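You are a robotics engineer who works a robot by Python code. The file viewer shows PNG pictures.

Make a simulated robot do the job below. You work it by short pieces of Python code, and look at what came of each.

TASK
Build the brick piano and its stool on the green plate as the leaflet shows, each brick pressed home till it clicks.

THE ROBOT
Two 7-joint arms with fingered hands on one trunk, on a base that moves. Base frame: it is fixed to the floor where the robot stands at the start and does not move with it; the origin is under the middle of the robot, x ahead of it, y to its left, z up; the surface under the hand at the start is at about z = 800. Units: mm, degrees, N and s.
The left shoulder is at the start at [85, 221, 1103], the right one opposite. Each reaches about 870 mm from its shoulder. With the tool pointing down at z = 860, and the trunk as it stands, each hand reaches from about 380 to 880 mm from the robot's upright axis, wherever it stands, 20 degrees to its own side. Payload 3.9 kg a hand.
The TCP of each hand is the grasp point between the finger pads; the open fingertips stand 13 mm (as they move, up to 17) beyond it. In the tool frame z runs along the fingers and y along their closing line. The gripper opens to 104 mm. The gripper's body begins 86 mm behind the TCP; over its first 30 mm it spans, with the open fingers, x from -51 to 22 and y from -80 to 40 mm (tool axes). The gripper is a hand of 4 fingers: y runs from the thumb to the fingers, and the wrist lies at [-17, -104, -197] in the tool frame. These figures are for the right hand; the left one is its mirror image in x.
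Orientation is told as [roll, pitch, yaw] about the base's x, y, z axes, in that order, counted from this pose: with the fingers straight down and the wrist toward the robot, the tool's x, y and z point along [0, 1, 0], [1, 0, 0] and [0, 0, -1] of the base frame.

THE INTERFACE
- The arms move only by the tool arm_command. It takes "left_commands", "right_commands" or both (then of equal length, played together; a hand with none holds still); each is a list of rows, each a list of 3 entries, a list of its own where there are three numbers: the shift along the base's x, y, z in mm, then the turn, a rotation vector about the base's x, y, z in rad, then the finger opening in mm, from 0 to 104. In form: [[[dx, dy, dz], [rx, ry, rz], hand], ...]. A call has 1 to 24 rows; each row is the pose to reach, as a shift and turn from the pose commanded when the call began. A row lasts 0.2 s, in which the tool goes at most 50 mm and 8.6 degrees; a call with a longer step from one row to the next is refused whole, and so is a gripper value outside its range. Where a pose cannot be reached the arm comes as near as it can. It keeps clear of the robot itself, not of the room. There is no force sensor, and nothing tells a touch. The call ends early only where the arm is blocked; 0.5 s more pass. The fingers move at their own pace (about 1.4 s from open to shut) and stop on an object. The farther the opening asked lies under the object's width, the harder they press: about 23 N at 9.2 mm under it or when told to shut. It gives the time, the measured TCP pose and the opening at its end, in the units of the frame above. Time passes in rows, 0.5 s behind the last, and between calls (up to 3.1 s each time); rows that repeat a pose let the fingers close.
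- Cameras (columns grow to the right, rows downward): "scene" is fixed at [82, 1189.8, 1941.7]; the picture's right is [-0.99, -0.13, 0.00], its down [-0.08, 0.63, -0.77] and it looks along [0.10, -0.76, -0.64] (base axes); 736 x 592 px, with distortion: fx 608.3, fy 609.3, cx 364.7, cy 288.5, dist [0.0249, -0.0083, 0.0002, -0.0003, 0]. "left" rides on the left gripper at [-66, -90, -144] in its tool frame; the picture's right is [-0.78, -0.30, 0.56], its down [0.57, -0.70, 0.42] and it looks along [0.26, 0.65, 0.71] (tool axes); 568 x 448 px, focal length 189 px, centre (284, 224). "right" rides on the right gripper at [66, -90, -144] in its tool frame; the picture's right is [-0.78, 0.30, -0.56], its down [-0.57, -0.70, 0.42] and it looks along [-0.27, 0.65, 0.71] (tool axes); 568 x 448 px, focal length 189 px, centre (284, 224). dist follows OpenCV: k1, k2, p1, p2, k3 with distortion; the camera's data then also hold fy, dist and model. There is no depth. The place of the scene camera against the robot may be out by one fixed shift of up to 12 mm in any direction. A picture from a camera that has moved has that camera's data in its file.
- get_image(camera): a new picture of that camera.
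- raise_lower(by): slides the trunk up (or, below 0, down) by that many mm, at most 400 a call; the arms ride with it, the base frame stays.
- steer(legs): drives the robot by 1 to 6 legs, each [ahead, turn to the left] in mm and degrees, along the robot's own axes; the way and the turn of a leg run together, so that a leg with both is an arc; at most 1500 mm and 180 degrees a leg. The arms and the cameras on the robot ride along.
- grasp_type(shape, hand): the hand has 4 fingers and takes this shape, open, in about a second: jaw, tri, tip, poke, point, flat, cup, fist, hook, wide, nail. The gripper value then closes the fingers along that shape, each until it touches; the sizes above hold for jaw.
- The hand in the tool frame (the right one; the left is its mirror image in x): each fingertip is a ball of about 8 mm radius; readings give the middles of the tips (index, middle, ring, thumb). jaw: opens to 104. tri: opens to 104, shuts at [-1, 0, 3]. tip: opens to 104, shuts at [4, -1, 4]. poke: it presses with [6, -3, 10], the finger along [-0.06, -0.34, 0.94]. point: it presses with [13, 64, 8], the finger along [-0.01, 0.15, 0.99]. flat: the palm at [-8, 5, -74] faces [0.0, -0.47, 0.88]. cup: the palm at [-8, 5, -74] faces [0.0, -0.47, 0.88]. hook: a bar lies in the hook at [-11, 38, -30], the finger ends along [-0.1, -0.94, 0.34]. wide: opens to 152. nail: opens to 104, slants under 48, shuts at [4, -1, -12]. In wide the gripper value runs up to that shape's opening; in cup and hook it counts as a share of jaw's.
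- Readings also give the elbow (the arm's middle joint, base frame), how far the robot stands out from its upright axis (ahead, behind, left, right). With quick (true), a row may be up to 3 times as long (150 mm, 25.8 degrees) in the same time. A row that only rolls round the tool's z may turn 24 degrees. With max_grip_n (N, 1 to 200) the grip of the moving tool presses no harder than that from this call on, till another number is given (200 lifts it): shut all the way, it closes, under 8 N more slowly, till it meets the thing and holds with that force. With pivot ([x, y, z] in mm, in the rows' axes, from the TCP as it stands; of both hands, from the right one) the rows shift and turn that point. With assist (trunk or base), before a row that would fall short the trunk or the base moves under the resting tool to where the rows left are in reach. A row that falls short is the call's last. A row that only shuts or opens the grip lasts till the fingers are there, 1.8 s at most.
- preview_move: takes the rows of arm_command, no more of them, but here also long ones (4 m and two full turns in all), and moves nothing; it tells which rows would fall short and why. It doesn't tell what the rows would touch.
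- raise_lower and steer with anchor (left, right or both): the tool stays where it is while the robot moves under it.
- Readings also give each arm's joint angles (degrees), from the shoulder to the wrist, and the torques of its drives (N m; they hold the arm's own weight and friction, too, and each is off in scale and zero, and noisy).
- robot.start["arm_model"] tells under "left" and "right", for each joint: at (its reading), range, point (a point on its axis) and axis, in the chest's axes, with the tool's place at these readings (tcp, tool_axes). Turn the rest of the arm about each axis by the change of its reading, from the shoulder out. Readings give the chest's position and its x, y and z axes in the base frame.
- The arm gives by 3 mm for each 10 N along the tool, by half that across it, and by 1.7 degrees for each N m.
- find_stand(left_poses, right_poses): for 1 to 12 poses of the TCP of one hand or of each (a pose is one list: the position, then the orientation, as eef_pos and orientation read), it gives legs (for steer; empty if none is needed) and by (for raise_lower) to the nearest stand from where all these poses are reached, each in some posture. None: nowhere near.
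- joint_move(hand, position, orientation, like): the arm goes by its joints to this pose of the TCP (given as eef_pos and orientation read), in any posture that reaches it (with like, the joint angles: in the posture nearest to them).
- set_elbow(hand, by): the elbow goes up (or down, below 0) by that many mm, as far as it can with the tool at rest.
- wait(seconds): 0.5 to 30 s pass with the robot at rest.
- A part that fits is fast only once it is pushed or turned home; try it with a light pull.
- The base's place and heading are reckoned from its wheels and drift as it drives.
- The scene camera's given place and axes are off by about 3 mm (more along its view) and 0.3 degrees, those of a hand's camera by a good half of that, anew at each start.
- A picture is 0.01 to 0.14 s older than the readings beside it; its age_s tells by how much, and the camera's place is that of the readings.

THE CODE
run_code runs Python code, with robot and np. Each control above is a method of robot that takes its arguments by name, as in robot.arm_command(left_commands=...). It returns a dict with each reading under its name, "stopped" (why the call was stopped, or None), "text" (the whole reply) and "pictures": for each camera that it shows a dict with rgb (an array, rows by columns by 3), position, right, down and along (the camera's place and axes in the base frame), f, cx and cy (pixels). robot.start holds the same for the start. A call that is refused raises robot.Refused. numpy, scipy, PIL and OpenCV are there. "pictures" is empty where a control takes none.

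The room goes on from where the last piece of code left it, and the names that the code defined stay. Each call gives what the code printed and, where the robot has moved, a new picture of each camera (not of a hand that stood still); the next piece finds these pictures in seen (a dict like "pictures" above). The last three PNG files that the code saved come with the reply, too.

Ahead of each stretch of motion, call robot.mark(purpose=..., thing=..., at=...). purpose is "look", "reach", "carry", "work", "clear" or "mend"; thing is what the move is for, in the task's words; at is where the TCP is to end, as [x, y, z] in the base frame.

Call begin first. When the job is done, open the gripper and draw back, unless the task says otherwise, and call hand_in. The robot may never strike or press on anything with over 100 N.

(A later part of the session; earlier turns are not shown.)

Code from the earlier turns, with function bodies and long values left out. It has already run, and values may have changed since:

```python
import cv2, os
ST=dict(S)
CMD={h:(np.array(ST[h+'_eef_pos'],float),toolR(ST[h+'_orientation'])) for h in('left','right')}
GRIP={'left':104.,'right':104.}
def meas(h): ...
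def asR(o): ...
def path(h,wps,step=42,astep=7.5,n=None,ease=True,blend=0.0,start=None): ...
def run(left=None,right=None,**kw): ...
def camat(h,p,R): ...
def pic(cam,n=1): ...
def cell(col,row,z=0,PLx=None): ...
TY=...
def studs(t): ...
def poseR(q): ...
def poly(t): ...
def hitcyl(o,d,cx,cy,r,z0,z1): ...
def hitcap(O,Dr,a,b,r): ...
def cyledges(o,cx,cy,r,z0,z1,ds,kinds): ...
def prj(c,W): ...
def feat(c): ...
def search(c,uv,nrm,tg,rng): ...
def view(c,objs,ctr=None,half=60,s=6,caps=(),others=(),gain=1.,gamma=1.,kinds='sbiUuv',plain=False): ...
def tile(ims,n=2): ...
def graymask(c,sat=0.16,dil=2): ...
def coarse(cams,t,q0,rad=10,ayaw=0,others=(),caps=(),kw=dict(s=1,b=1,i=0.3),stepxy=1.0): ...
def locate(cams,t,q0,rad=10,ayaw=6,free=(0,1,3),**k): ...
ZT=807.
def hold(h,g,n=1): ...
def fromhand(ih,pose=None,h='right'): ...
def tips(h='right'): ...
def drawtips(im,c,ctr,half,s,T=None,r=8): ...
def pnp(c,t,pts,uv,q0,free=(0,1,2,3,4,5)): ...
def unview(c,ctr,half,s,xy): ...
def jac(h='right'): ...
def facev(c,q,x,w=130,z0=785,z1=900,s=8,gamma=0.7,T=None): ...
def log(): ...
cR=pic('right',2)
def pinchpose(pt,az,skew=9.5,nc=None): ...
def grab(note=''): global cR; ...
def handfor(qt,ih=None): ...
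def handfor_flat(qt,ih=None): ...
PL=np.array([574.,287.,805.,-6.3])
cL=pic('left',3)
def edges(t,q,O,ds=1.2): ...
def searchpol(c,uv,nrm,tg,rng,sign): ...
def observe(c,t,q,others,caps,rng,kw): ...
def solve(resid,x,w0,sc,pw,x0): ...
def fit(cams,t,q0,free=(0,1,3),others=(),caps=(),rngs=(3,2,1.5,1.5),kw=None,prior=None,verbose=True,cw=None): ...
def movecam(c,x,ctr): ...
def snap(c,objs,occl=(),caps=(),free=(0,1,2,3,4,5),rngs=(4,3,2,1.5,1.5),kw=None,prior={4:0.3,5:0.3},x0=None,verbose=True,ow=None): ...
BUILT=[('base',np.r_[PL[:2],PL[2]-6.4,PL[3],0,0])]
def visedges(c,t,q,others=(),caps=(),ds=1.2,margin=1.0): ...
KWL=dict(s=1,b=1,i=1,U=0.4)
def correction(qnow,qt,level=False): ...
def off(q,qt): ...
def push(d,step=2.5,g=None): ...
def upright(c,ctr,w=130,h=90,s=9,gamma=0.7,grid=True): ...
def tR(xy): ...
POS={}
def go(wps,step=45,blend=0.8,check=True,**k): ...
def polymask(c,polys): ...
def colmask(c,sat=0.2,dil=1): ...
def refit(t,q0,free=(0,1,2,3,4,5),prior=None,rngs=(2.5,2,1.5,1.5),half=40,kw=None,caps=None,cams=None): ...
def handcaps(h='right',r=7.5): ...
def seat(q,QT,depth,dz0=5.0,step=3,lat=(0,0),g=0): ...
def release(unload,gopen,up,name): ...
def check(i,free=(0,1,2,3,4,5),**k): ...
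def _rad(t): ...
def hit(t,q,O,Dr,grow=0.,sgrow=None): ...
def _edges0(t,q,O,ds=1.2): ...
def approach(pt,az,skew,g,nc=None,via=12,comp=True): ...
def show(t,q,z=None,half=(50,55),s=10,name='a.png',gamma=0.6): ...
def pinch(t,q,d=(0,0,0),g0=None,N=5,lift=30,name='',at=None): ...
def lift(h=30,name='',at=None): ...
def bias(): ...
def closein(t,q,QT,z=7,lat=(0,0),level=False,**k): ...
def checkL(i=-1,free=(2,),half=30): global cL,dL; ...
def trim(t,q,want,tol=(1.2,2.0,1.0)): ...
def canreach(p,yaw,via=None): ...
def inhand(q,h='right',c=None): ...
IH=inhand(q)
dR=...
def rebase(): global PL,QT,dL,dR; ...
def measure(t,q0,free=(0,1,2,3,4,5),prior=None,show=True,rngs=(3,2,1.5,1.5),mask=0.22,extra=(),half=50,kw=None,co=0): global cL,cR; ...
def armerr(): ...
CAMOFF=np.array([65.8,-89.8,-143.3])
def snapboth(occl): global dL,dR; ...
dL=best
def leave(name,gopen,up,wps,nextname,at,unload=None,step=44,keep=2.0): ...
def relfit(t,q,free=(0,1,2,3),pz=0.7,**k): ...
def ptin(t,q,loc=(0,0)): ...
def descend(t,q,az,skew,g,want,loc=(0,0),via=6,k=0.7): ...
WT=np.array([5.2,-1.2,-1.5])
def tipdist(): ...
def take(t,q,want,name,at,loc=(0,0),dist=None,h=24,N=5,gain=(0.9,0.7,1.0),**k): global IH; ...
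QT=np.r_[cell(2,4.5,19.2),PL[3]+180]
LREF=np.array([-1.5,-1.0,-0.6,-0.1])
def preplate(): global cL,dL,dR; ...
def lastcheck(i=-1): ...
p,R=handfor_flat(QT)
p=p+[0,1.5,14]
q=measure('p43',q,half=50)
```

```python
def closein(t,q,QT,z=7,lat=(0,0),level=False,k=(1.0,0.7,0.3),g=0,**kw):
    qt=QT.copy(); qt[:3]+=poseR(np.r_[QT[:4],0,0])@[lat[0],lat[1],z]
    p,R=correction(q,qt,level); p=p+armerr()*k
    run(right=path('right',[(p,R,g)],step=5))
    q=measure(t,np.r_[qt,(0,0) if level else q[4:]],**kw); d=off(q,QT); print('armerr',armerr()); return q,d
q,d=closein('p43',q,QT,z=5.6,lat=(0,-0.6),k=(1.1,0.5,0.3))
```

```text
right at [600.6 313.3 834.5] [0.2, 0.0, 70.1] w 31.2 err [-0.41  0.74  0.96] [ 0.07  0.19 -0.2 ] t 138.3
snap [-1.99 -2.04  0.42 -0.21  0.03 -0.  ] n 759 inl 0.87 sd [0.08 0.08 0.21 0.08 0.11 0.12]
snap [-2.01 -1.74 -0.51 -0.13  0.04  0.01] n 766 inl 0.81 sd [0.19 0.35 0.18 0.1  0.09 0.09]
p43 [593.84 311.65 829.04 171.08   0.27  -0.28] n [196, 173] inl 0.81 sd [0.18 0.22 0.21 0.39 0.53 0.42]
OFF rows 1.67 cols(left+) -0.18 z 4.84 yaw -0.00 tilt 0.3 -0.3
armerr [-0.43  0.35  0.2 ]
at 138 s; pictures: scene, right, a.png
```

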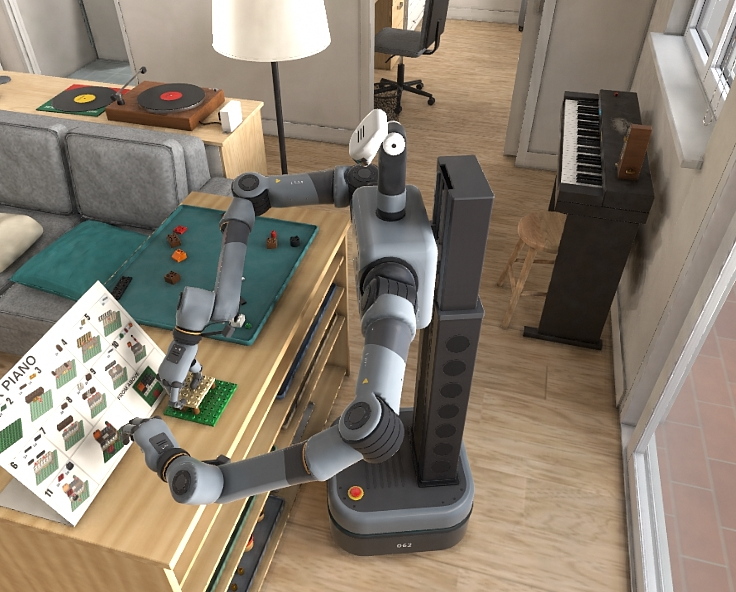

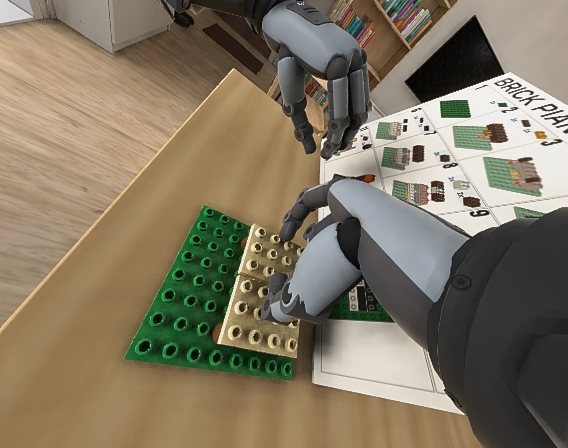

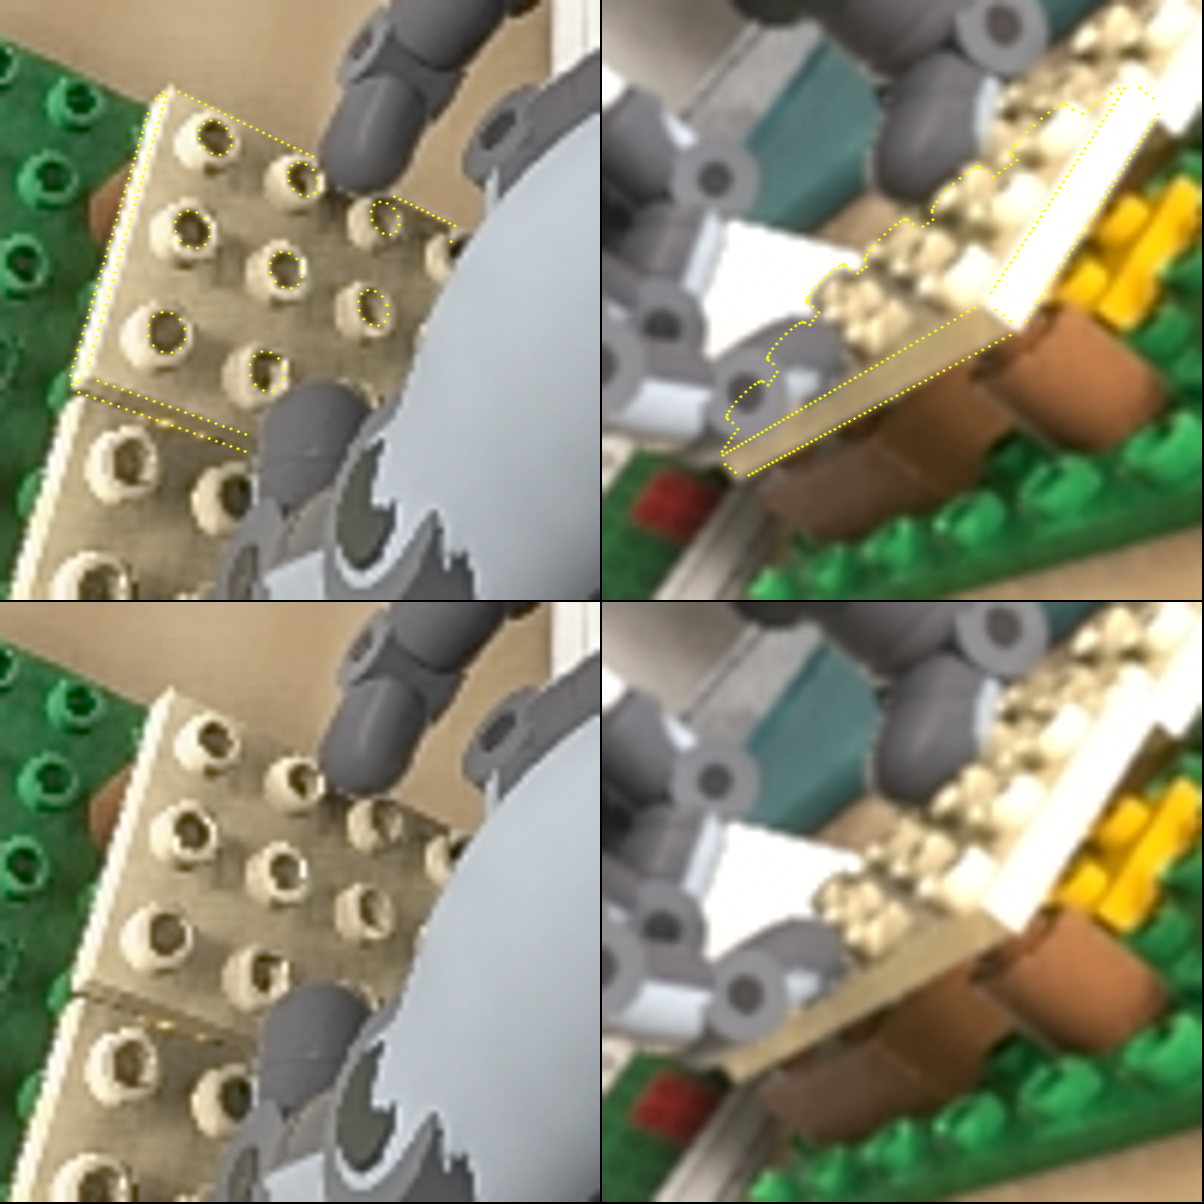

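```python
q,d=closein('p43',q,QT,z=4.7,lat=(0.1,-0.2),k=(0,0,0))
if np.hypot(d[0],d[1])<1.0:
    robot.mark(purpose="work",thing="second tan 3x4 plate",at=(meas('right')[0]-[0,0,6]).round().tolist())
    r=seat(q,QT,17,dz0=3.8,step=3,lat=(0,-0.1))
    qq=np.r_[QT,0,0]; q=measure('p43',qq); d=off(q,QT)
```

```text
right at [601.5 311.2 833.8] [0.2, 0.0, 70.0] w 31.2 err [-1.07 -1.13  0.4 ] [ 0.07  0.19 -0.3 ] t 138.8
snap [-1.28 -1.45  0.   -0.22 -0.01 -0.03] n 754 inl 0.89 sd [0.08 0.08 0.22 0.07 0.11 0.12]
snap [-2.   -1.83 -0.58 -0.17  0.04  0.02] n 761 inl 0.80 sd [0.19 0.35 0.18 0.1  0.09 0.09]
p43 [595.15 311.13 828.99 171.     0.21  -0.22] n [196, 169] inl 0.85 sd [0.17 0.2  0.19 0.39 0.47 0.4 ]
OFF rows 0.30 cols(left+) 0.13 z 4.79 yaw -0.08 tilt 0.2 -0.2
armerr [-1.13 -1.26  0.19]
right at [603.1 312.2 828.8] [-0.1, -0.3, 70.2] w 33.9 err [ 0.2  -0.32 17.19] [ 0.25 -0.2  -0.18] t 140.7
[[8.4, 23.1, -11.9], [-11.0, -3.5, -56.4], [-29.9, -5.8, -63.0], [0.4, -26.3, -14.0]] [6.76, -1.01, -1.91, -0.25, 0.82, -0.94, -0.28]
snap [-0.63 -2.94  0.6  -0.34  0.05  0.02] n 740 inl 0.90 sd [0.08 0.08 0.21 0.07 0.11 0.12]
snap [-2.03 -2.24  0.47 -0.15 -0.02 -0.03] n 725 inl 0.79 sd [0.2  0.37 0.2  0.1  0.09 0.09]
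p43 [595.78 311.27 826.16 170.97   0.5    2.16] n [172, 152] inl 0.86 sd [0.17 0.21 0.21 0.38 0.51 0.43]
OFF rows -0.30 cols(left+) -0.11 z 1.96 yaw -0.11 tilt 0.5 2.2
at 141 s; pictures: scene, right, a.png
```

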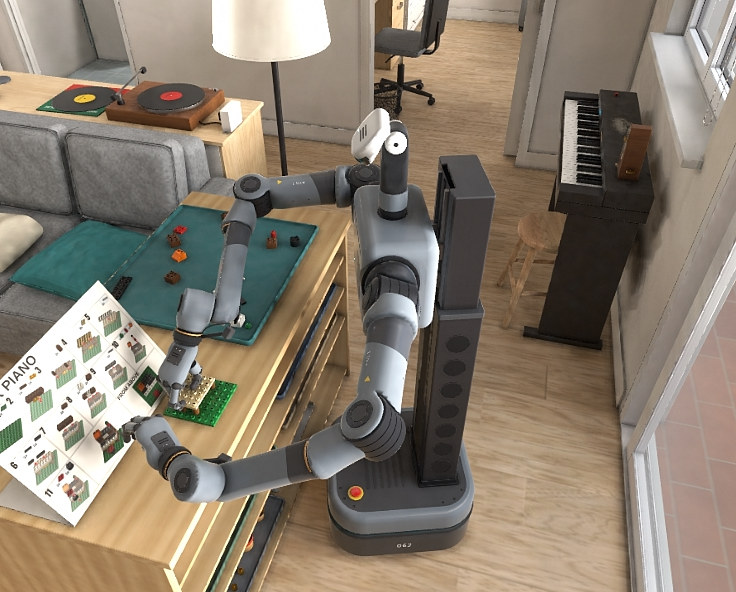

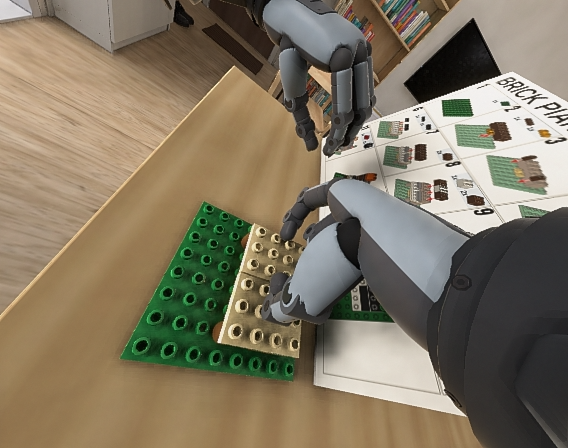

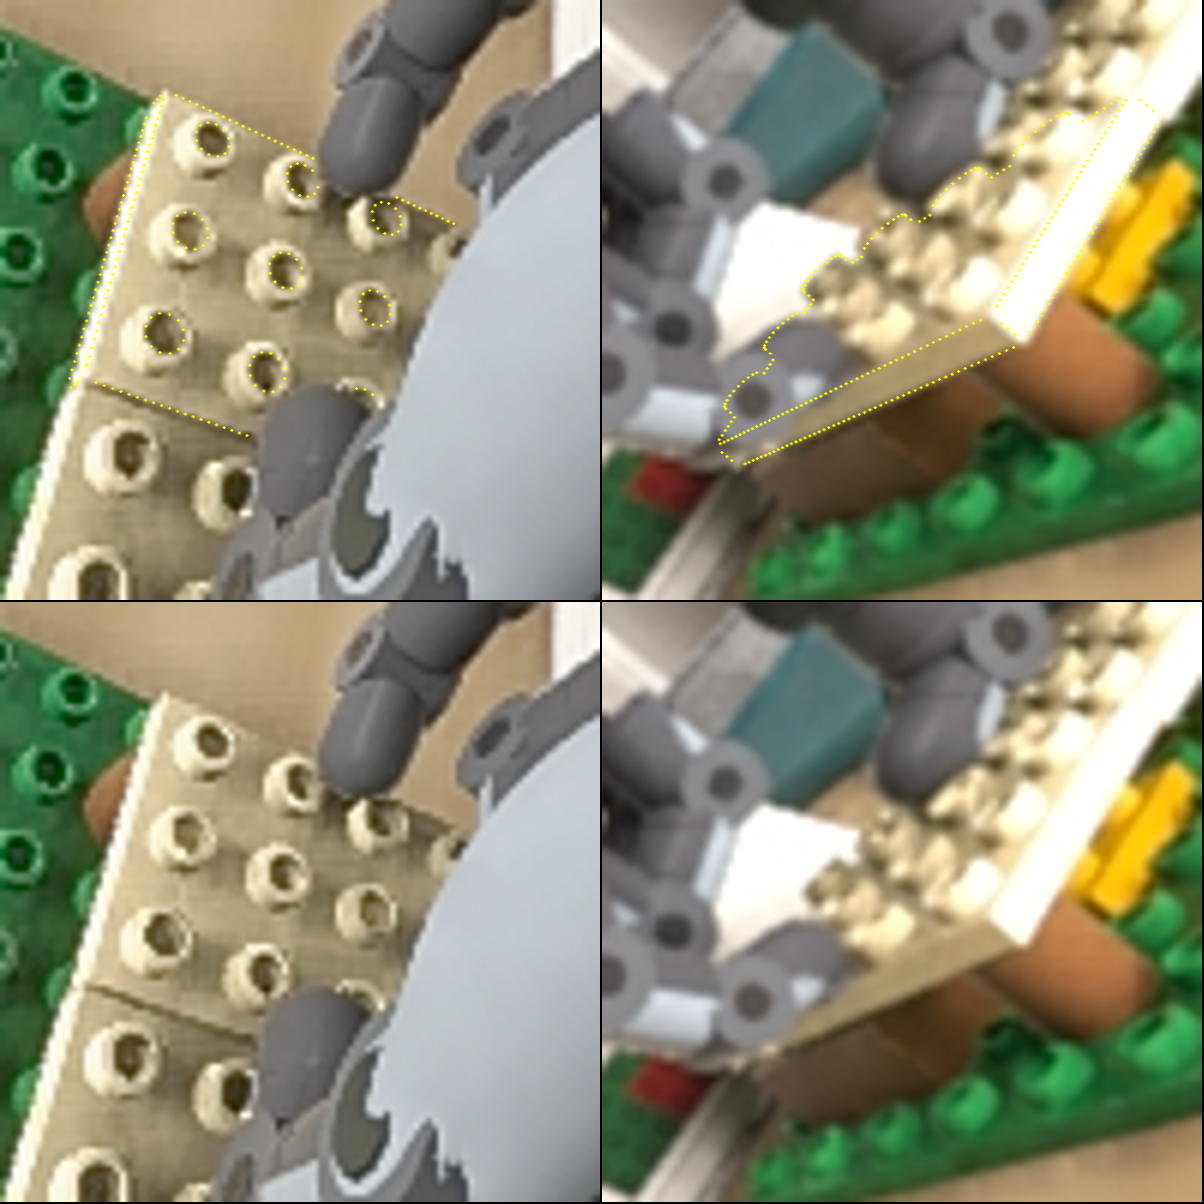

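```python
r=push(7)
q=measure('p43',q); d=off(q,QT)
```

```text
right at [602.2 312.9 828.2] [-0.2, -0.1, 70.2] w 35.0 err [-0.7   0.38 23.59] [ 0.03 -0.22 -0.18] t 141.5
[[8.4, 23.1, -11.9], [-11.0, -3.5, -56.4], [-29.9, -5.8, -63.0], [-0.7, -25.5, -16.1]] [1.94, -2.91, -5.94, 0.46, 1.46, -1.21, -0.33] [ 0.45  0.11  0.46 -0.03 -0.08  0.09  0.01]
snap [-2.5  -3.21 -0.76 -0.26  0.06  0.02] n 748 inl 0.89 sd [0.08 0.07 0.2  0.07 0.11 0.12]
snap [-2.98 -2.84 -0.19 -0.2   0.05  0.  ] n 742 inl 0.78 sd [0.2  0.37 0.2  0.09 0.09 0.09]
p43 [595.78 311.23 826.   171.     1.56   2.7 ] n [173, 154] inl 0.87 sd [0.17 0.21 0.22 0.38 0.49 0.48]
OFF rows -0.30 cols(left+) -0.07 z 1.80 yaw -0.08 tilt 1.6 2.7
at 142 s; pictures: scene, a.png
```

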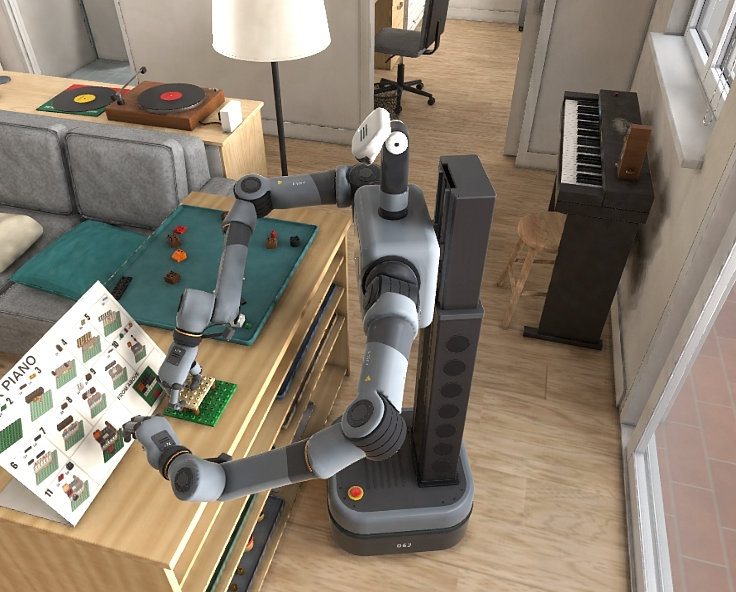

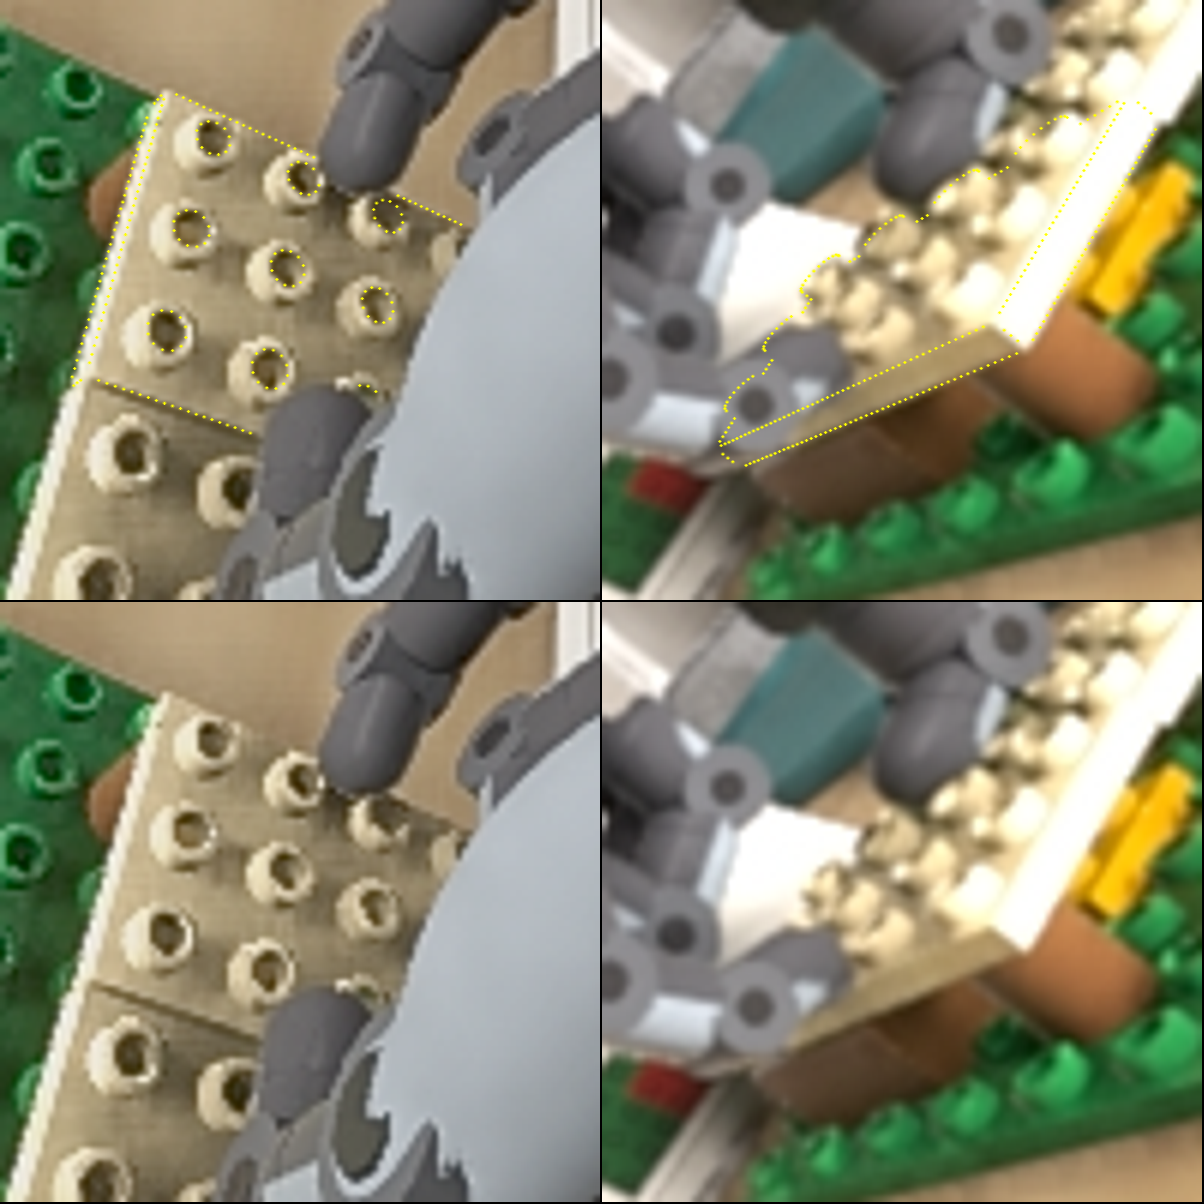

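```python
p,R=CMD['right']; pm=meas('right')[0]
u=poseR(np.r_[PL,0,0])[:,0]
up=np.r_[p[:2],pm[2]-1]
tgt=np.r_[p[:2],831.0]+16*u
robot.mark(purpose="mend",thing="second tan 3x4 plate",at=tgt.round().tolist())
pl=path('right',[(up,R,0)],step=10,ease=False); pl+=[(up,R,38)]
pl+=path('right',[(up+[0,0,12],R,38),(tgt+[0,0,9],R,23)],step=8,start=(up,R,38),ease=False,blend=0.3)
pl+=path('right',[(tgt+[0,0,4],R,23)],n=1,start=(pl[-1][0],R,23))
run(right=pl); print(ST['right_fingertips'])
q=measure('p43',q); d=off(q,QT)
print((tips()[[0,3]]+dR['x'][:3]-QT[:3])@poseR(np.r_[PL,0,0]))
```

```text
right at [618.1 309.1 836.6] [0.0, -0.1, 70.0] w 24.2 err [-0.61 -0.94  1.6 ] [ 0.09 -0.03 -0.38] t 144.2
[[8.2, 16.8, -10.9], [-10.7, -3.3, -46.8], [-30.0, -7.4, -53.7], [0.6, -21.3, -13.2]]
snap [-2.06 -1.15 -0.03  0.08  0.01  0.01] n 812 inl 0.91 sd [0.06 0.07 0.2  0.07 0.11 0.12]
snap [-1.63 -1.02 -0.94  0.26  0.05  0.  ] n 754 inl 0.76 sd [0.21 0.39 0.21 0.1  0.09 0.09]
p43 [595.69 311.29 825.97 171.     1.53   2.54] n [229, 182] inl 0.87 sd [0.14 0.18 0.18 0.3  0.47 0.35]
OFF rows -0.21 cols(left+) -0.11 z 1.77 yaw -0.08 tilt 1.5 2.5
[[ 16.    18.01  23.3 ]
 [ 16.14 -20.84  25.53]]
at 144 s; pictures: scene, right, left, a.png
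```

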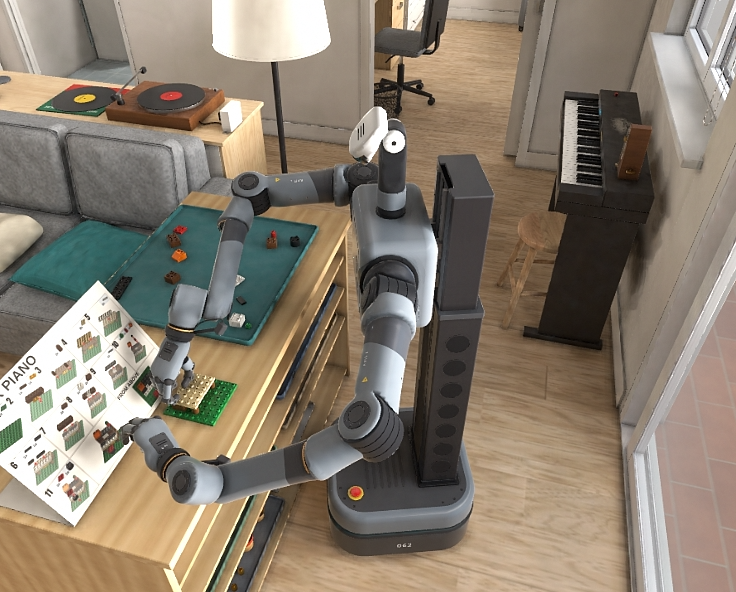

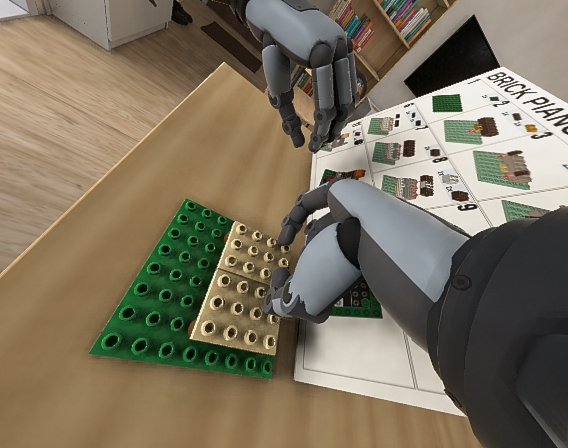

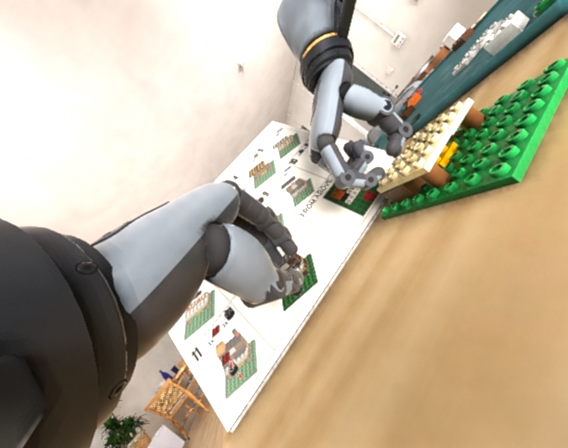

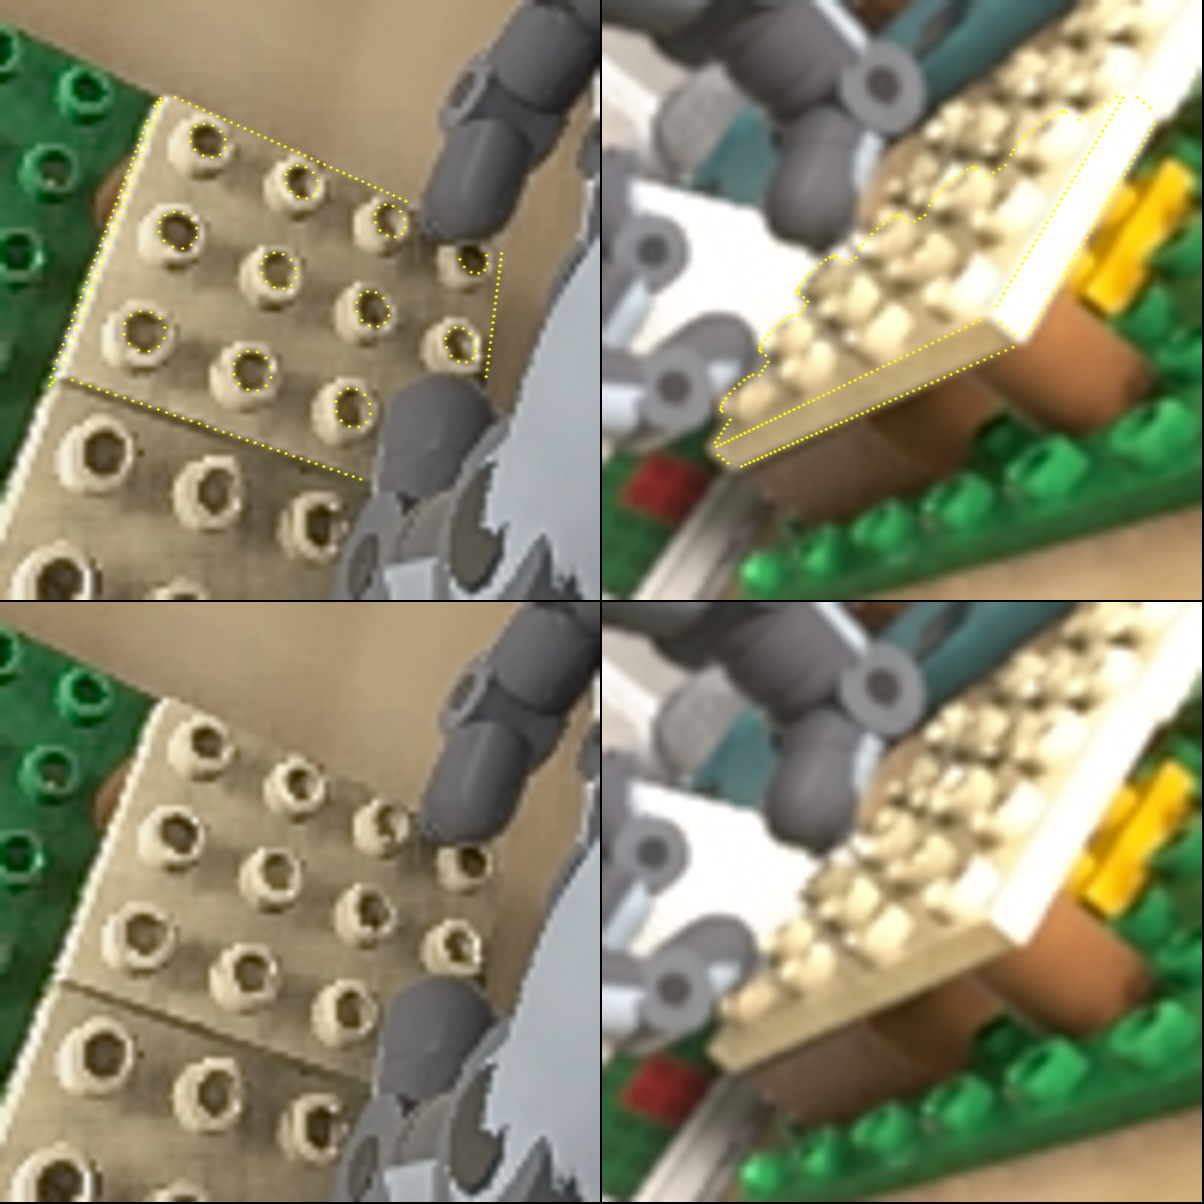

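```python
p,R=CMD['right']; v=poseR(np.r_[PL,0,0])[:,1]
robot.mark(purpose="work",thing="second tan 3x4 plate",at=(p-[0,0,5]).round().tolist())
p1=p+1.5*v+[0,0,-1]
r=run(right=path('right',[(p1,R,23),(np.r_[p1[:2],811.5],R,23)],step=3.5,ease=False)); print(r['right_fingertips'],ST['right_joint torques'])
q=measure('p43',qq); d=off(q,QT)
print((tips()[[0,3]]+dR['x'][:3]-QT[:3])@poseR(np.r_[PL,0,0]))
```

```text
right at [619.5 312.5 829.3] [0.0, -0.6, 70.2] w 23.6 err [ 0.56  0.98 17.8 ] [ 0.56 -0.2  -0.18] t 146.2
[[8.9, 16.5, -13.9], [-11.4, -3.4, -46.7], [-30.1, -7.2, -53.2], [0.6, -20.5, -14.3]] [3.84, -0.87, -4.02, 0.55, 1.17, -1.78, -0.26]
snap [-3.48 -1.79  0.26  0.1   0.01 -0.01] n 790 inl 0.91 sd [0.06 0.07 0.19 0.07 0.1  0.12]
snap [-3.06 -0.95 -0.38  0.2   0.07 -0.04] n 756 inl 0.82 sd [0.2  0.38 0.2  0.1  0.09 0.09]
p43 [595.64 311.36 824.05 170.91  -0.26  -0.06] n [212, 174] inl 0.85 sd [0.14 0.19 0.18 0.32 0.48 0.34]
OFF rows -0.15 cols(left+) -0.18 z -0.15 yaw -0.17 tilt -0.3 -0.1
[[ 14.73  20.43  19.43]
 [ 15.89 -17.47  19.44]]
at 146 s; pictures: scene, right, a.png
```

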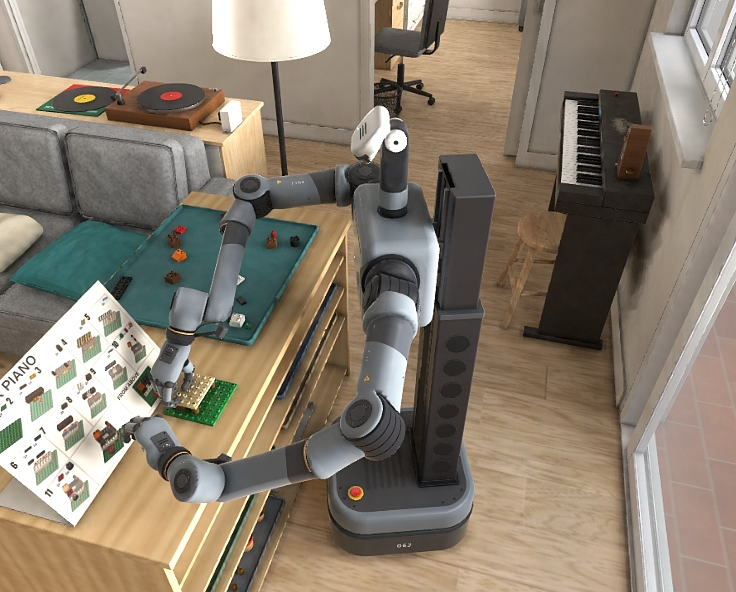

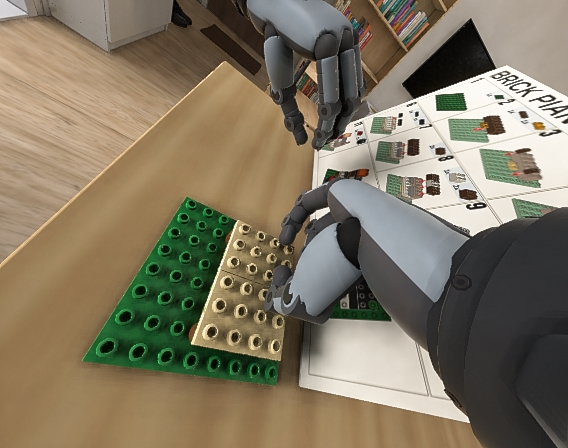

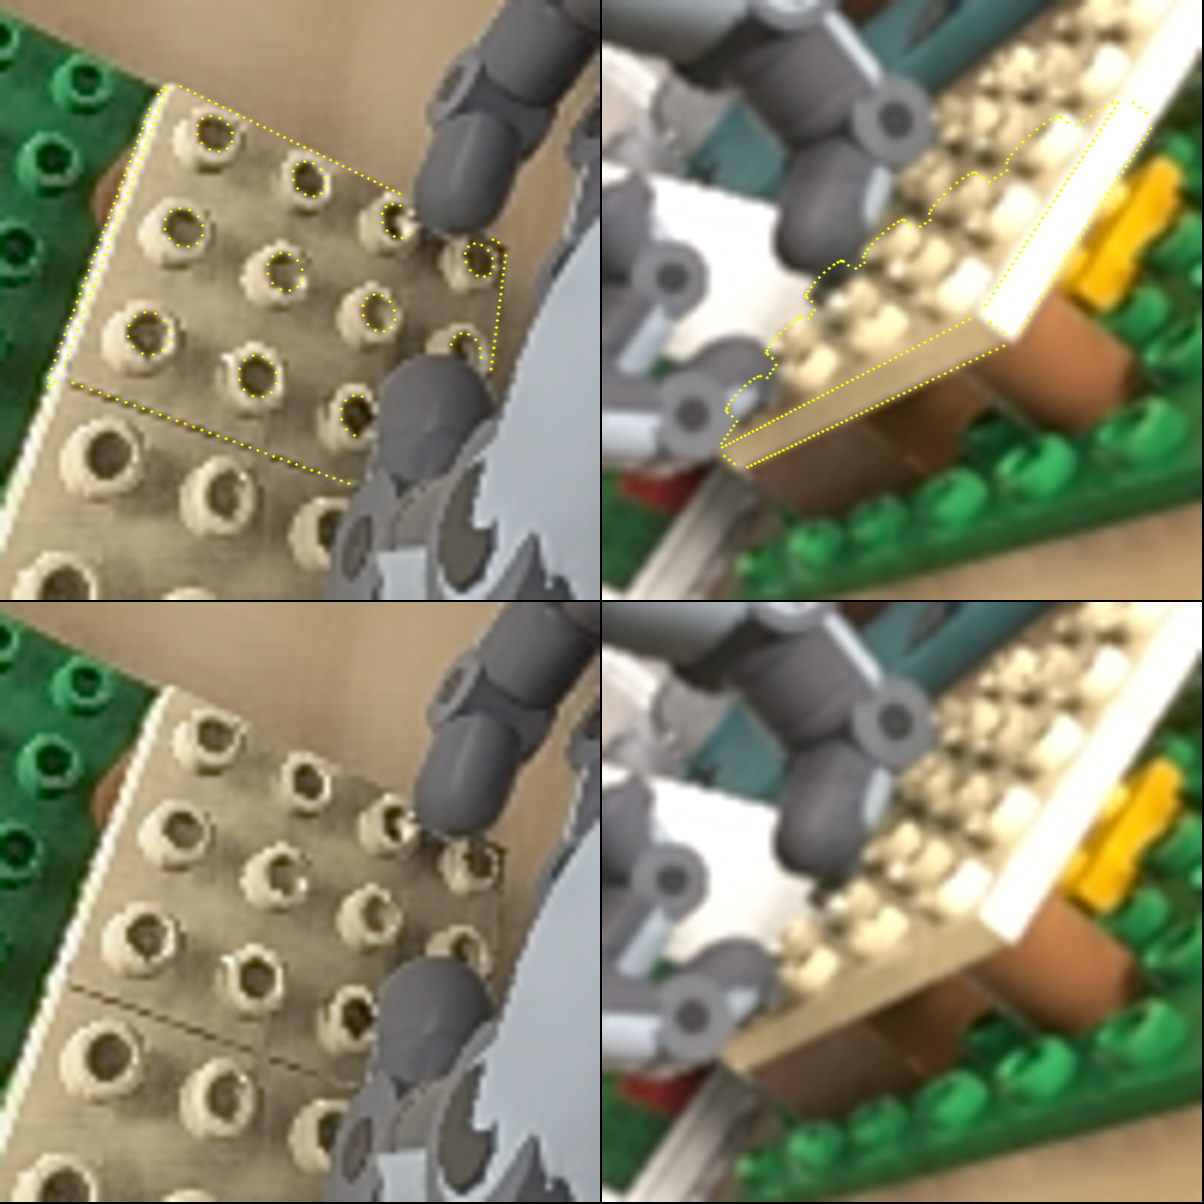

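```python
BUILT.append(('p43',qq))
def away(name,up,wps,nextname,at,step=44,g=None):
    """rise from a press (nothing held) and go on"""
    p,R=CMD['right']; z=meas('right')[0][2]; g=GRIP['right'] if g is None else g
    robot.mark(purpose="clear",thing=name,at=[round(p[0]),round(p[1]),round(z+up)])
    run(right=path('right',[(np.r_[p[:2],z+up],R,g)],step=13,ease=False))
    if wps:
        robot.mark(purpose="reach",thing=nextname,at=[round(float(v)) for v in at])
        return go(wps,step=step)
W2=np.array([5.4,-1.5,-1.8])
q=POS['w26'].copy()
p,R=pinchpose(q[:3]+[0,0,6.4],q[3],15.5,W2); print(p)
r=away("second tan 3x4 plate",16,[((606,270,872),62,26),((605,110,874),20,28),(p+[-3,25,42],-38,28),(p+[0,0,13],R,28)],"white 2x6 plate",p)
grab(); cR['mask']=None; q=locate([cR],'p26',q,8,6,caps=handcaps()); q=relfit('p26',q); print(ptin('p26',q),armerr()); show('p26',q,half=(75,60),s=7,gamma=1)
```

```text
[ 629.58 -122.2   811.6 ]
right at [618.3 311.1 845.4] [0.0, 0.0, 70.0] w 23.7 err [-0.64 -0.42  0.1 ] [ 0.    0.   -0.38] t 148.0
right at [ 629.1 -124.3  825.4] [0.2, 0.2, -43.3] w 27.8 err [-0.48 -2.1   0.8 ] [0.28 0.01 0.21] t 151.8
[[8.7, 20.9, -11.6], [-11.4, -3.4, -46.7], [-30.1, -7.2, -53.2], [1.4, -23.2, -13.0]] [69.2, 76.4, -90.4, 136.5, 46.5, -94.7, 136.6]
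p26 [ 633.04 -118.54  807.    -28.09    0.      0.  ] n [238] inl 0.97 sd [0.15 0.15 0.32]
p26 [ 633.05 -118.57  806.94  -28.1     0.      0.  ] n [237] inl 0.96 sd [0.18 0.27 0.41 0.32]
[ 7.64 -0.12 11.54] [-1.07 -2.09  0.53]
at 152 s; pictures: scene, right, a.png
```

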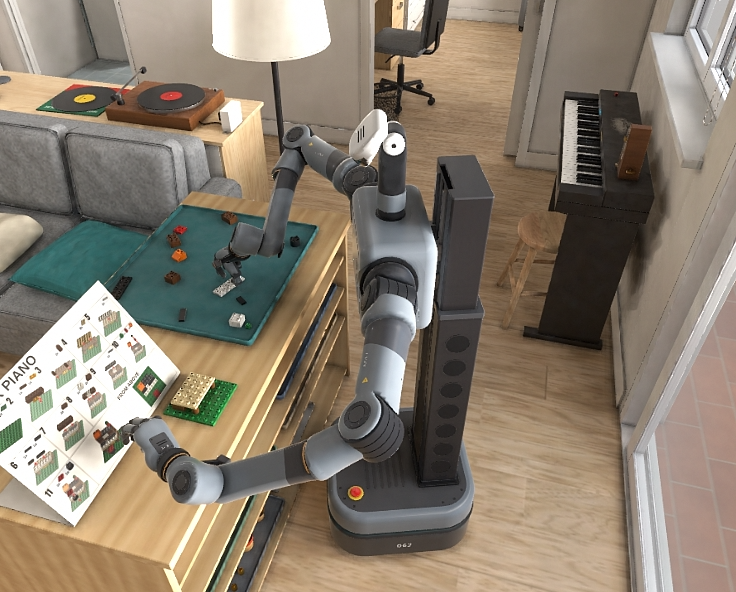

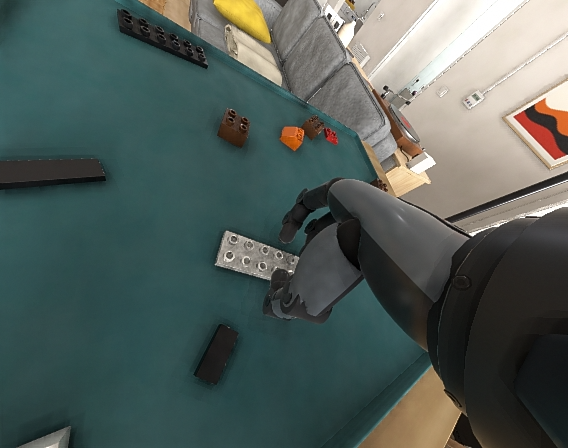

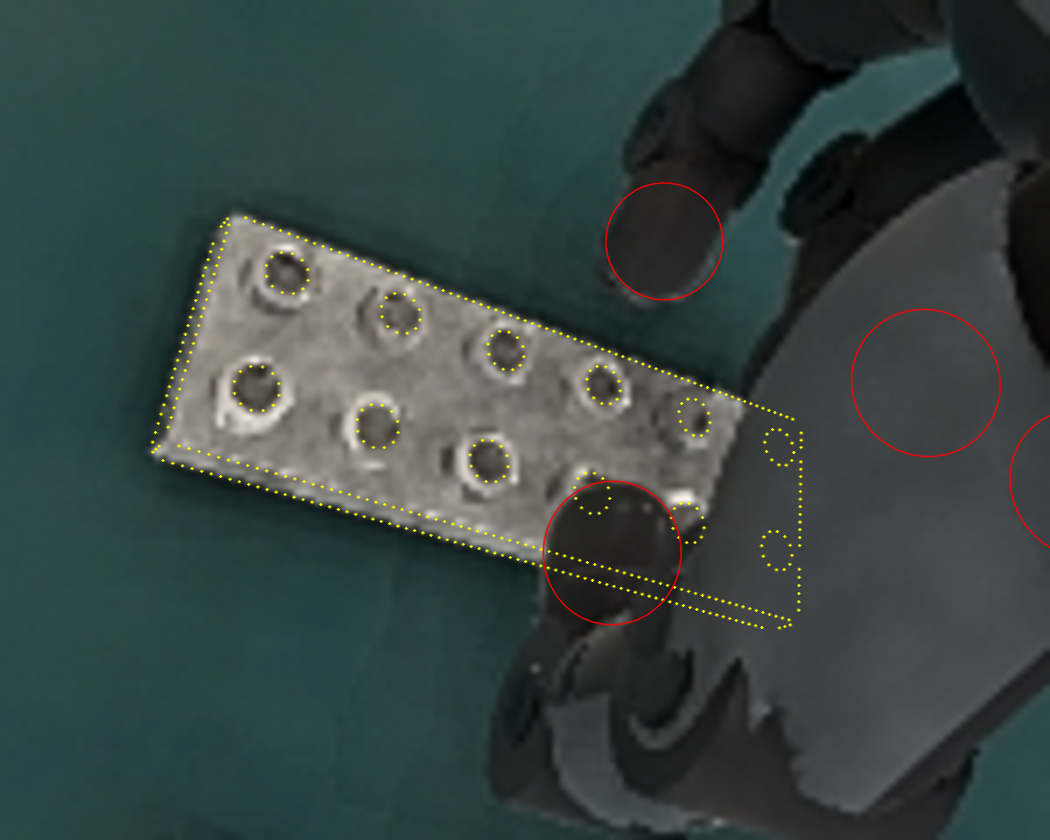

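```python
def polymask():
    m=np.zeros((448,568),np.uint8)
    cv2.fillPoly(m,[np.array([(335,175),(310,185),(296,200),(303,222),(301,245),(295,263),(282,275),(268,290),(259,322),(330,326),(470,448),(568,448),(568,200)])],1)
    return m>0
gm=graymask(cR,0.22); print(gm.dtype,gm[260,330],gm[300,100])
MASKMODE='gray'
def setmask(c):
    if MASKMODE=='gray': c['mask']=graymask(c,0.22)
    elif MASKMODE=='small': c['mask']=graymask(c,0.15,1)
    else:
        pm=polymask(); c['mask']=(pm if gm[260,330] else ~pm).astype(gm.dtype)
def grab(note=''):
    global cR
    cR=pic('right',2); setmask(cR); return cR
MASKMODE='poly'
grab(); q=relfit('p26',q)
q=descend('p26',q,q[3],15,28,W2,k=0.5); show('p26',q,half=(75,60),s=7,gamma=1)
```

```text
bool True False
p26 [ 633.07 -118.58  806.96  -28.04    0.      0.  ] n [225] inl 0.96 sd [0.19 0.28 0.42 0.36]
right at [ 632.4 -124.1  812. ] [0.1, 0.1, -43.3] w 27.8 err [ 0.79 -1.58  0.43] [ 0.14  0.   -0.27] t 152.8
[[8.7, 20.9, -11.6], [-11.4, -3.4, -46.7], [-30.1, -7.2, -53.2], [1.4, -23.2, -13.0]]
p26 [ 633.72 -118.5   806.91  -28.15    0.      0.  ] n [226] inl 0.95 sd [0.2  0.29 0.41 0.39]
top point in hand [ 5.02 -1.84 -1.57] want [ 5.4 -1.5 -1.8] armerr [ 0.39 -1.24  0.3 ]
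at 153 s; pictures: scene, right, a.png
```

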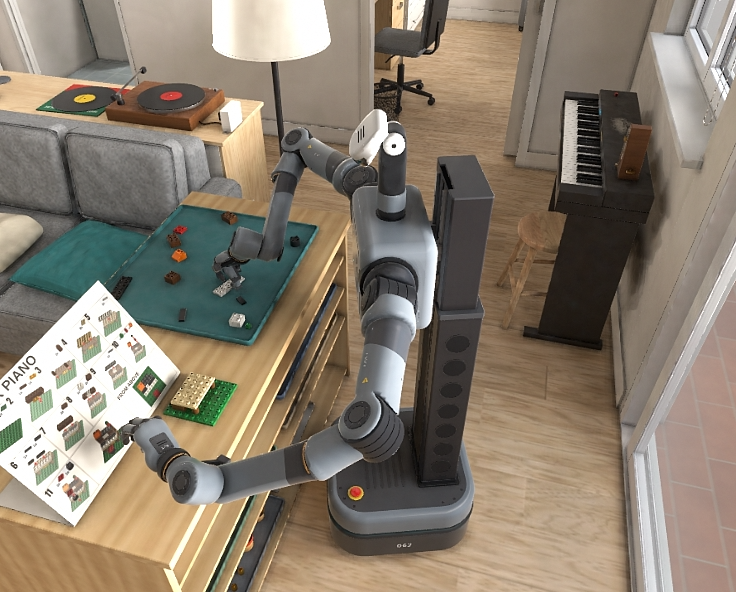

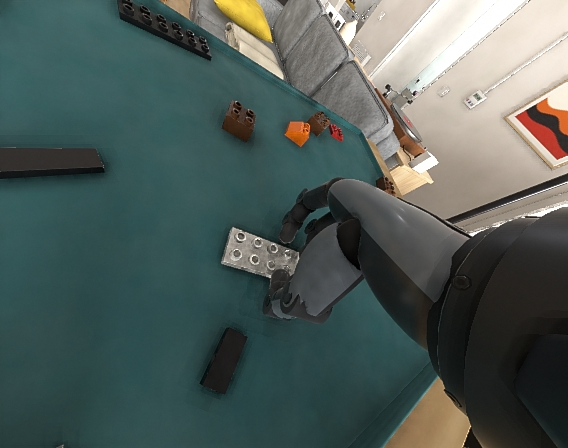

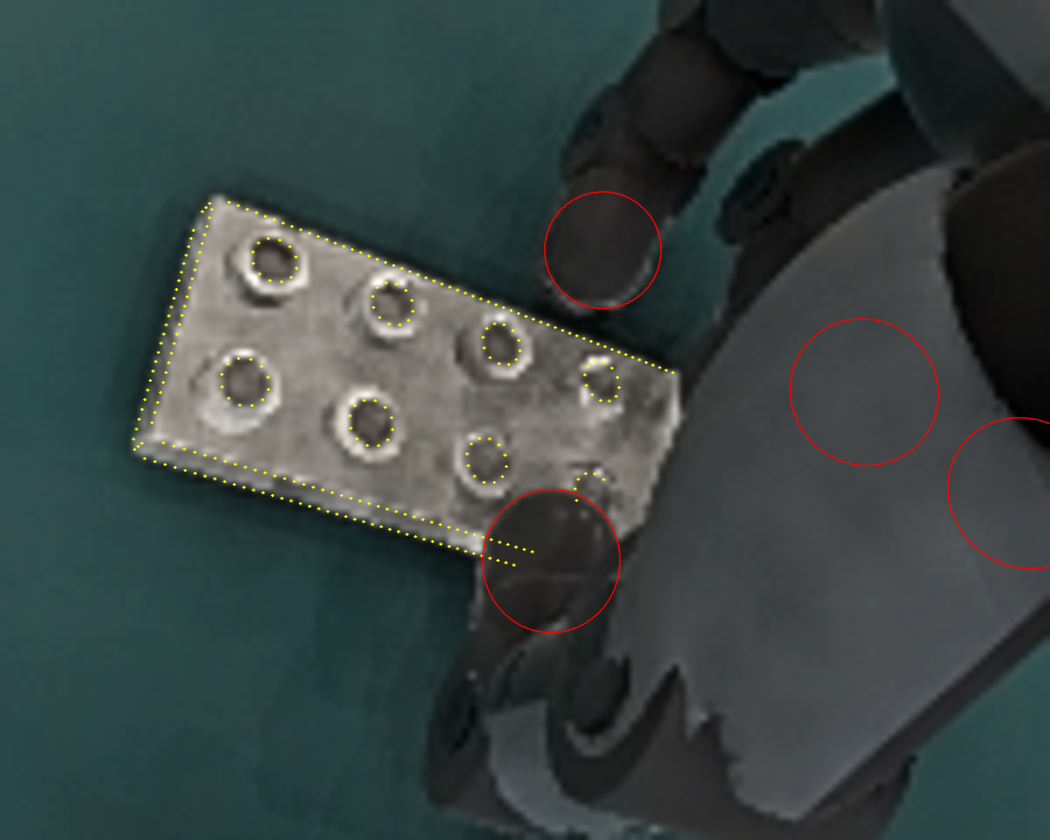

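```python
preplate(); lastcheck()
QT=np.r_[cell(3.5,3.5,25.6),PL[3]]
q=take('p26',q,W2,"white 2x6 plate",QT[:3]+[0,0,4],dist=(31,37)); show('p26',q,half=(75,60),s=7,gamma=1)
```

```text
snap [-3.84 -0.74  0.36  0.14  0.03 -0.03] n 1028 inl 0.83 sd [0.17 0.31 0.14 0.09 0.08 0.09]
PL [578.29 289.78 805.    -9.16]
p43 [597.91 310.92 824.12 170.84  -0.11  -0.15] n [260] inl 0.72 sd [0.18 0.37 0.32]
OFF rows 0.00 cols(left+) 0.00 z -0.08 yaw 0.00 tilt -0.1 -0.1
trim [0. 0. 0.]
right at [ 632.6 -124.1  812.1] [0.1, 0.1, -43.3] w 15.4 err [ 0.99 -1.58  0.53] [ 0.14  0.   -0.27] t 154.1
[[8.0, 13.4, -11.4], [-10.6, -3.1, -50.9], [-29.5, -6.1, -58.6], [-0.4, -18.8, -12.9]] [11.85, 3.66, 7.84, 0.93, -1.24, -0.58, -0.01]
tip distance 33.3
p26 [ 633.58 -119.24  806.9   -27.2    -0.14   -0.15] n [204] inl 0.97 sd [0.25 0.34 0.42 0.46 0.57 0.58]
top point in hand [ 4.33 -1.53 -1.26]
right at [ 631.1 -122.3  836.5] [0.2, 0.1, -43.3] w 14.1 err [-0.51  0.22  0.93] [ 0.21 -0.06 -0.27] t 155.3
[[8.0, 13.4, -11.4], [-11.1, -2.6, -55.0], [-30.9, -6.6, -62.3], [-0.4, -18.8, -12.9]]
tip distance 33.3
p26 [ 632.66 -117.06  831.24  -26.35   -0.43   -2.12] n [181] inl 0.94 sd [0.34 0.5  0.55 0.6  1.15 1.32]
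top point in hand [ 4.37 -1.53 -1.5 ]
at 155 s; pictures: scene, right, a.png
```

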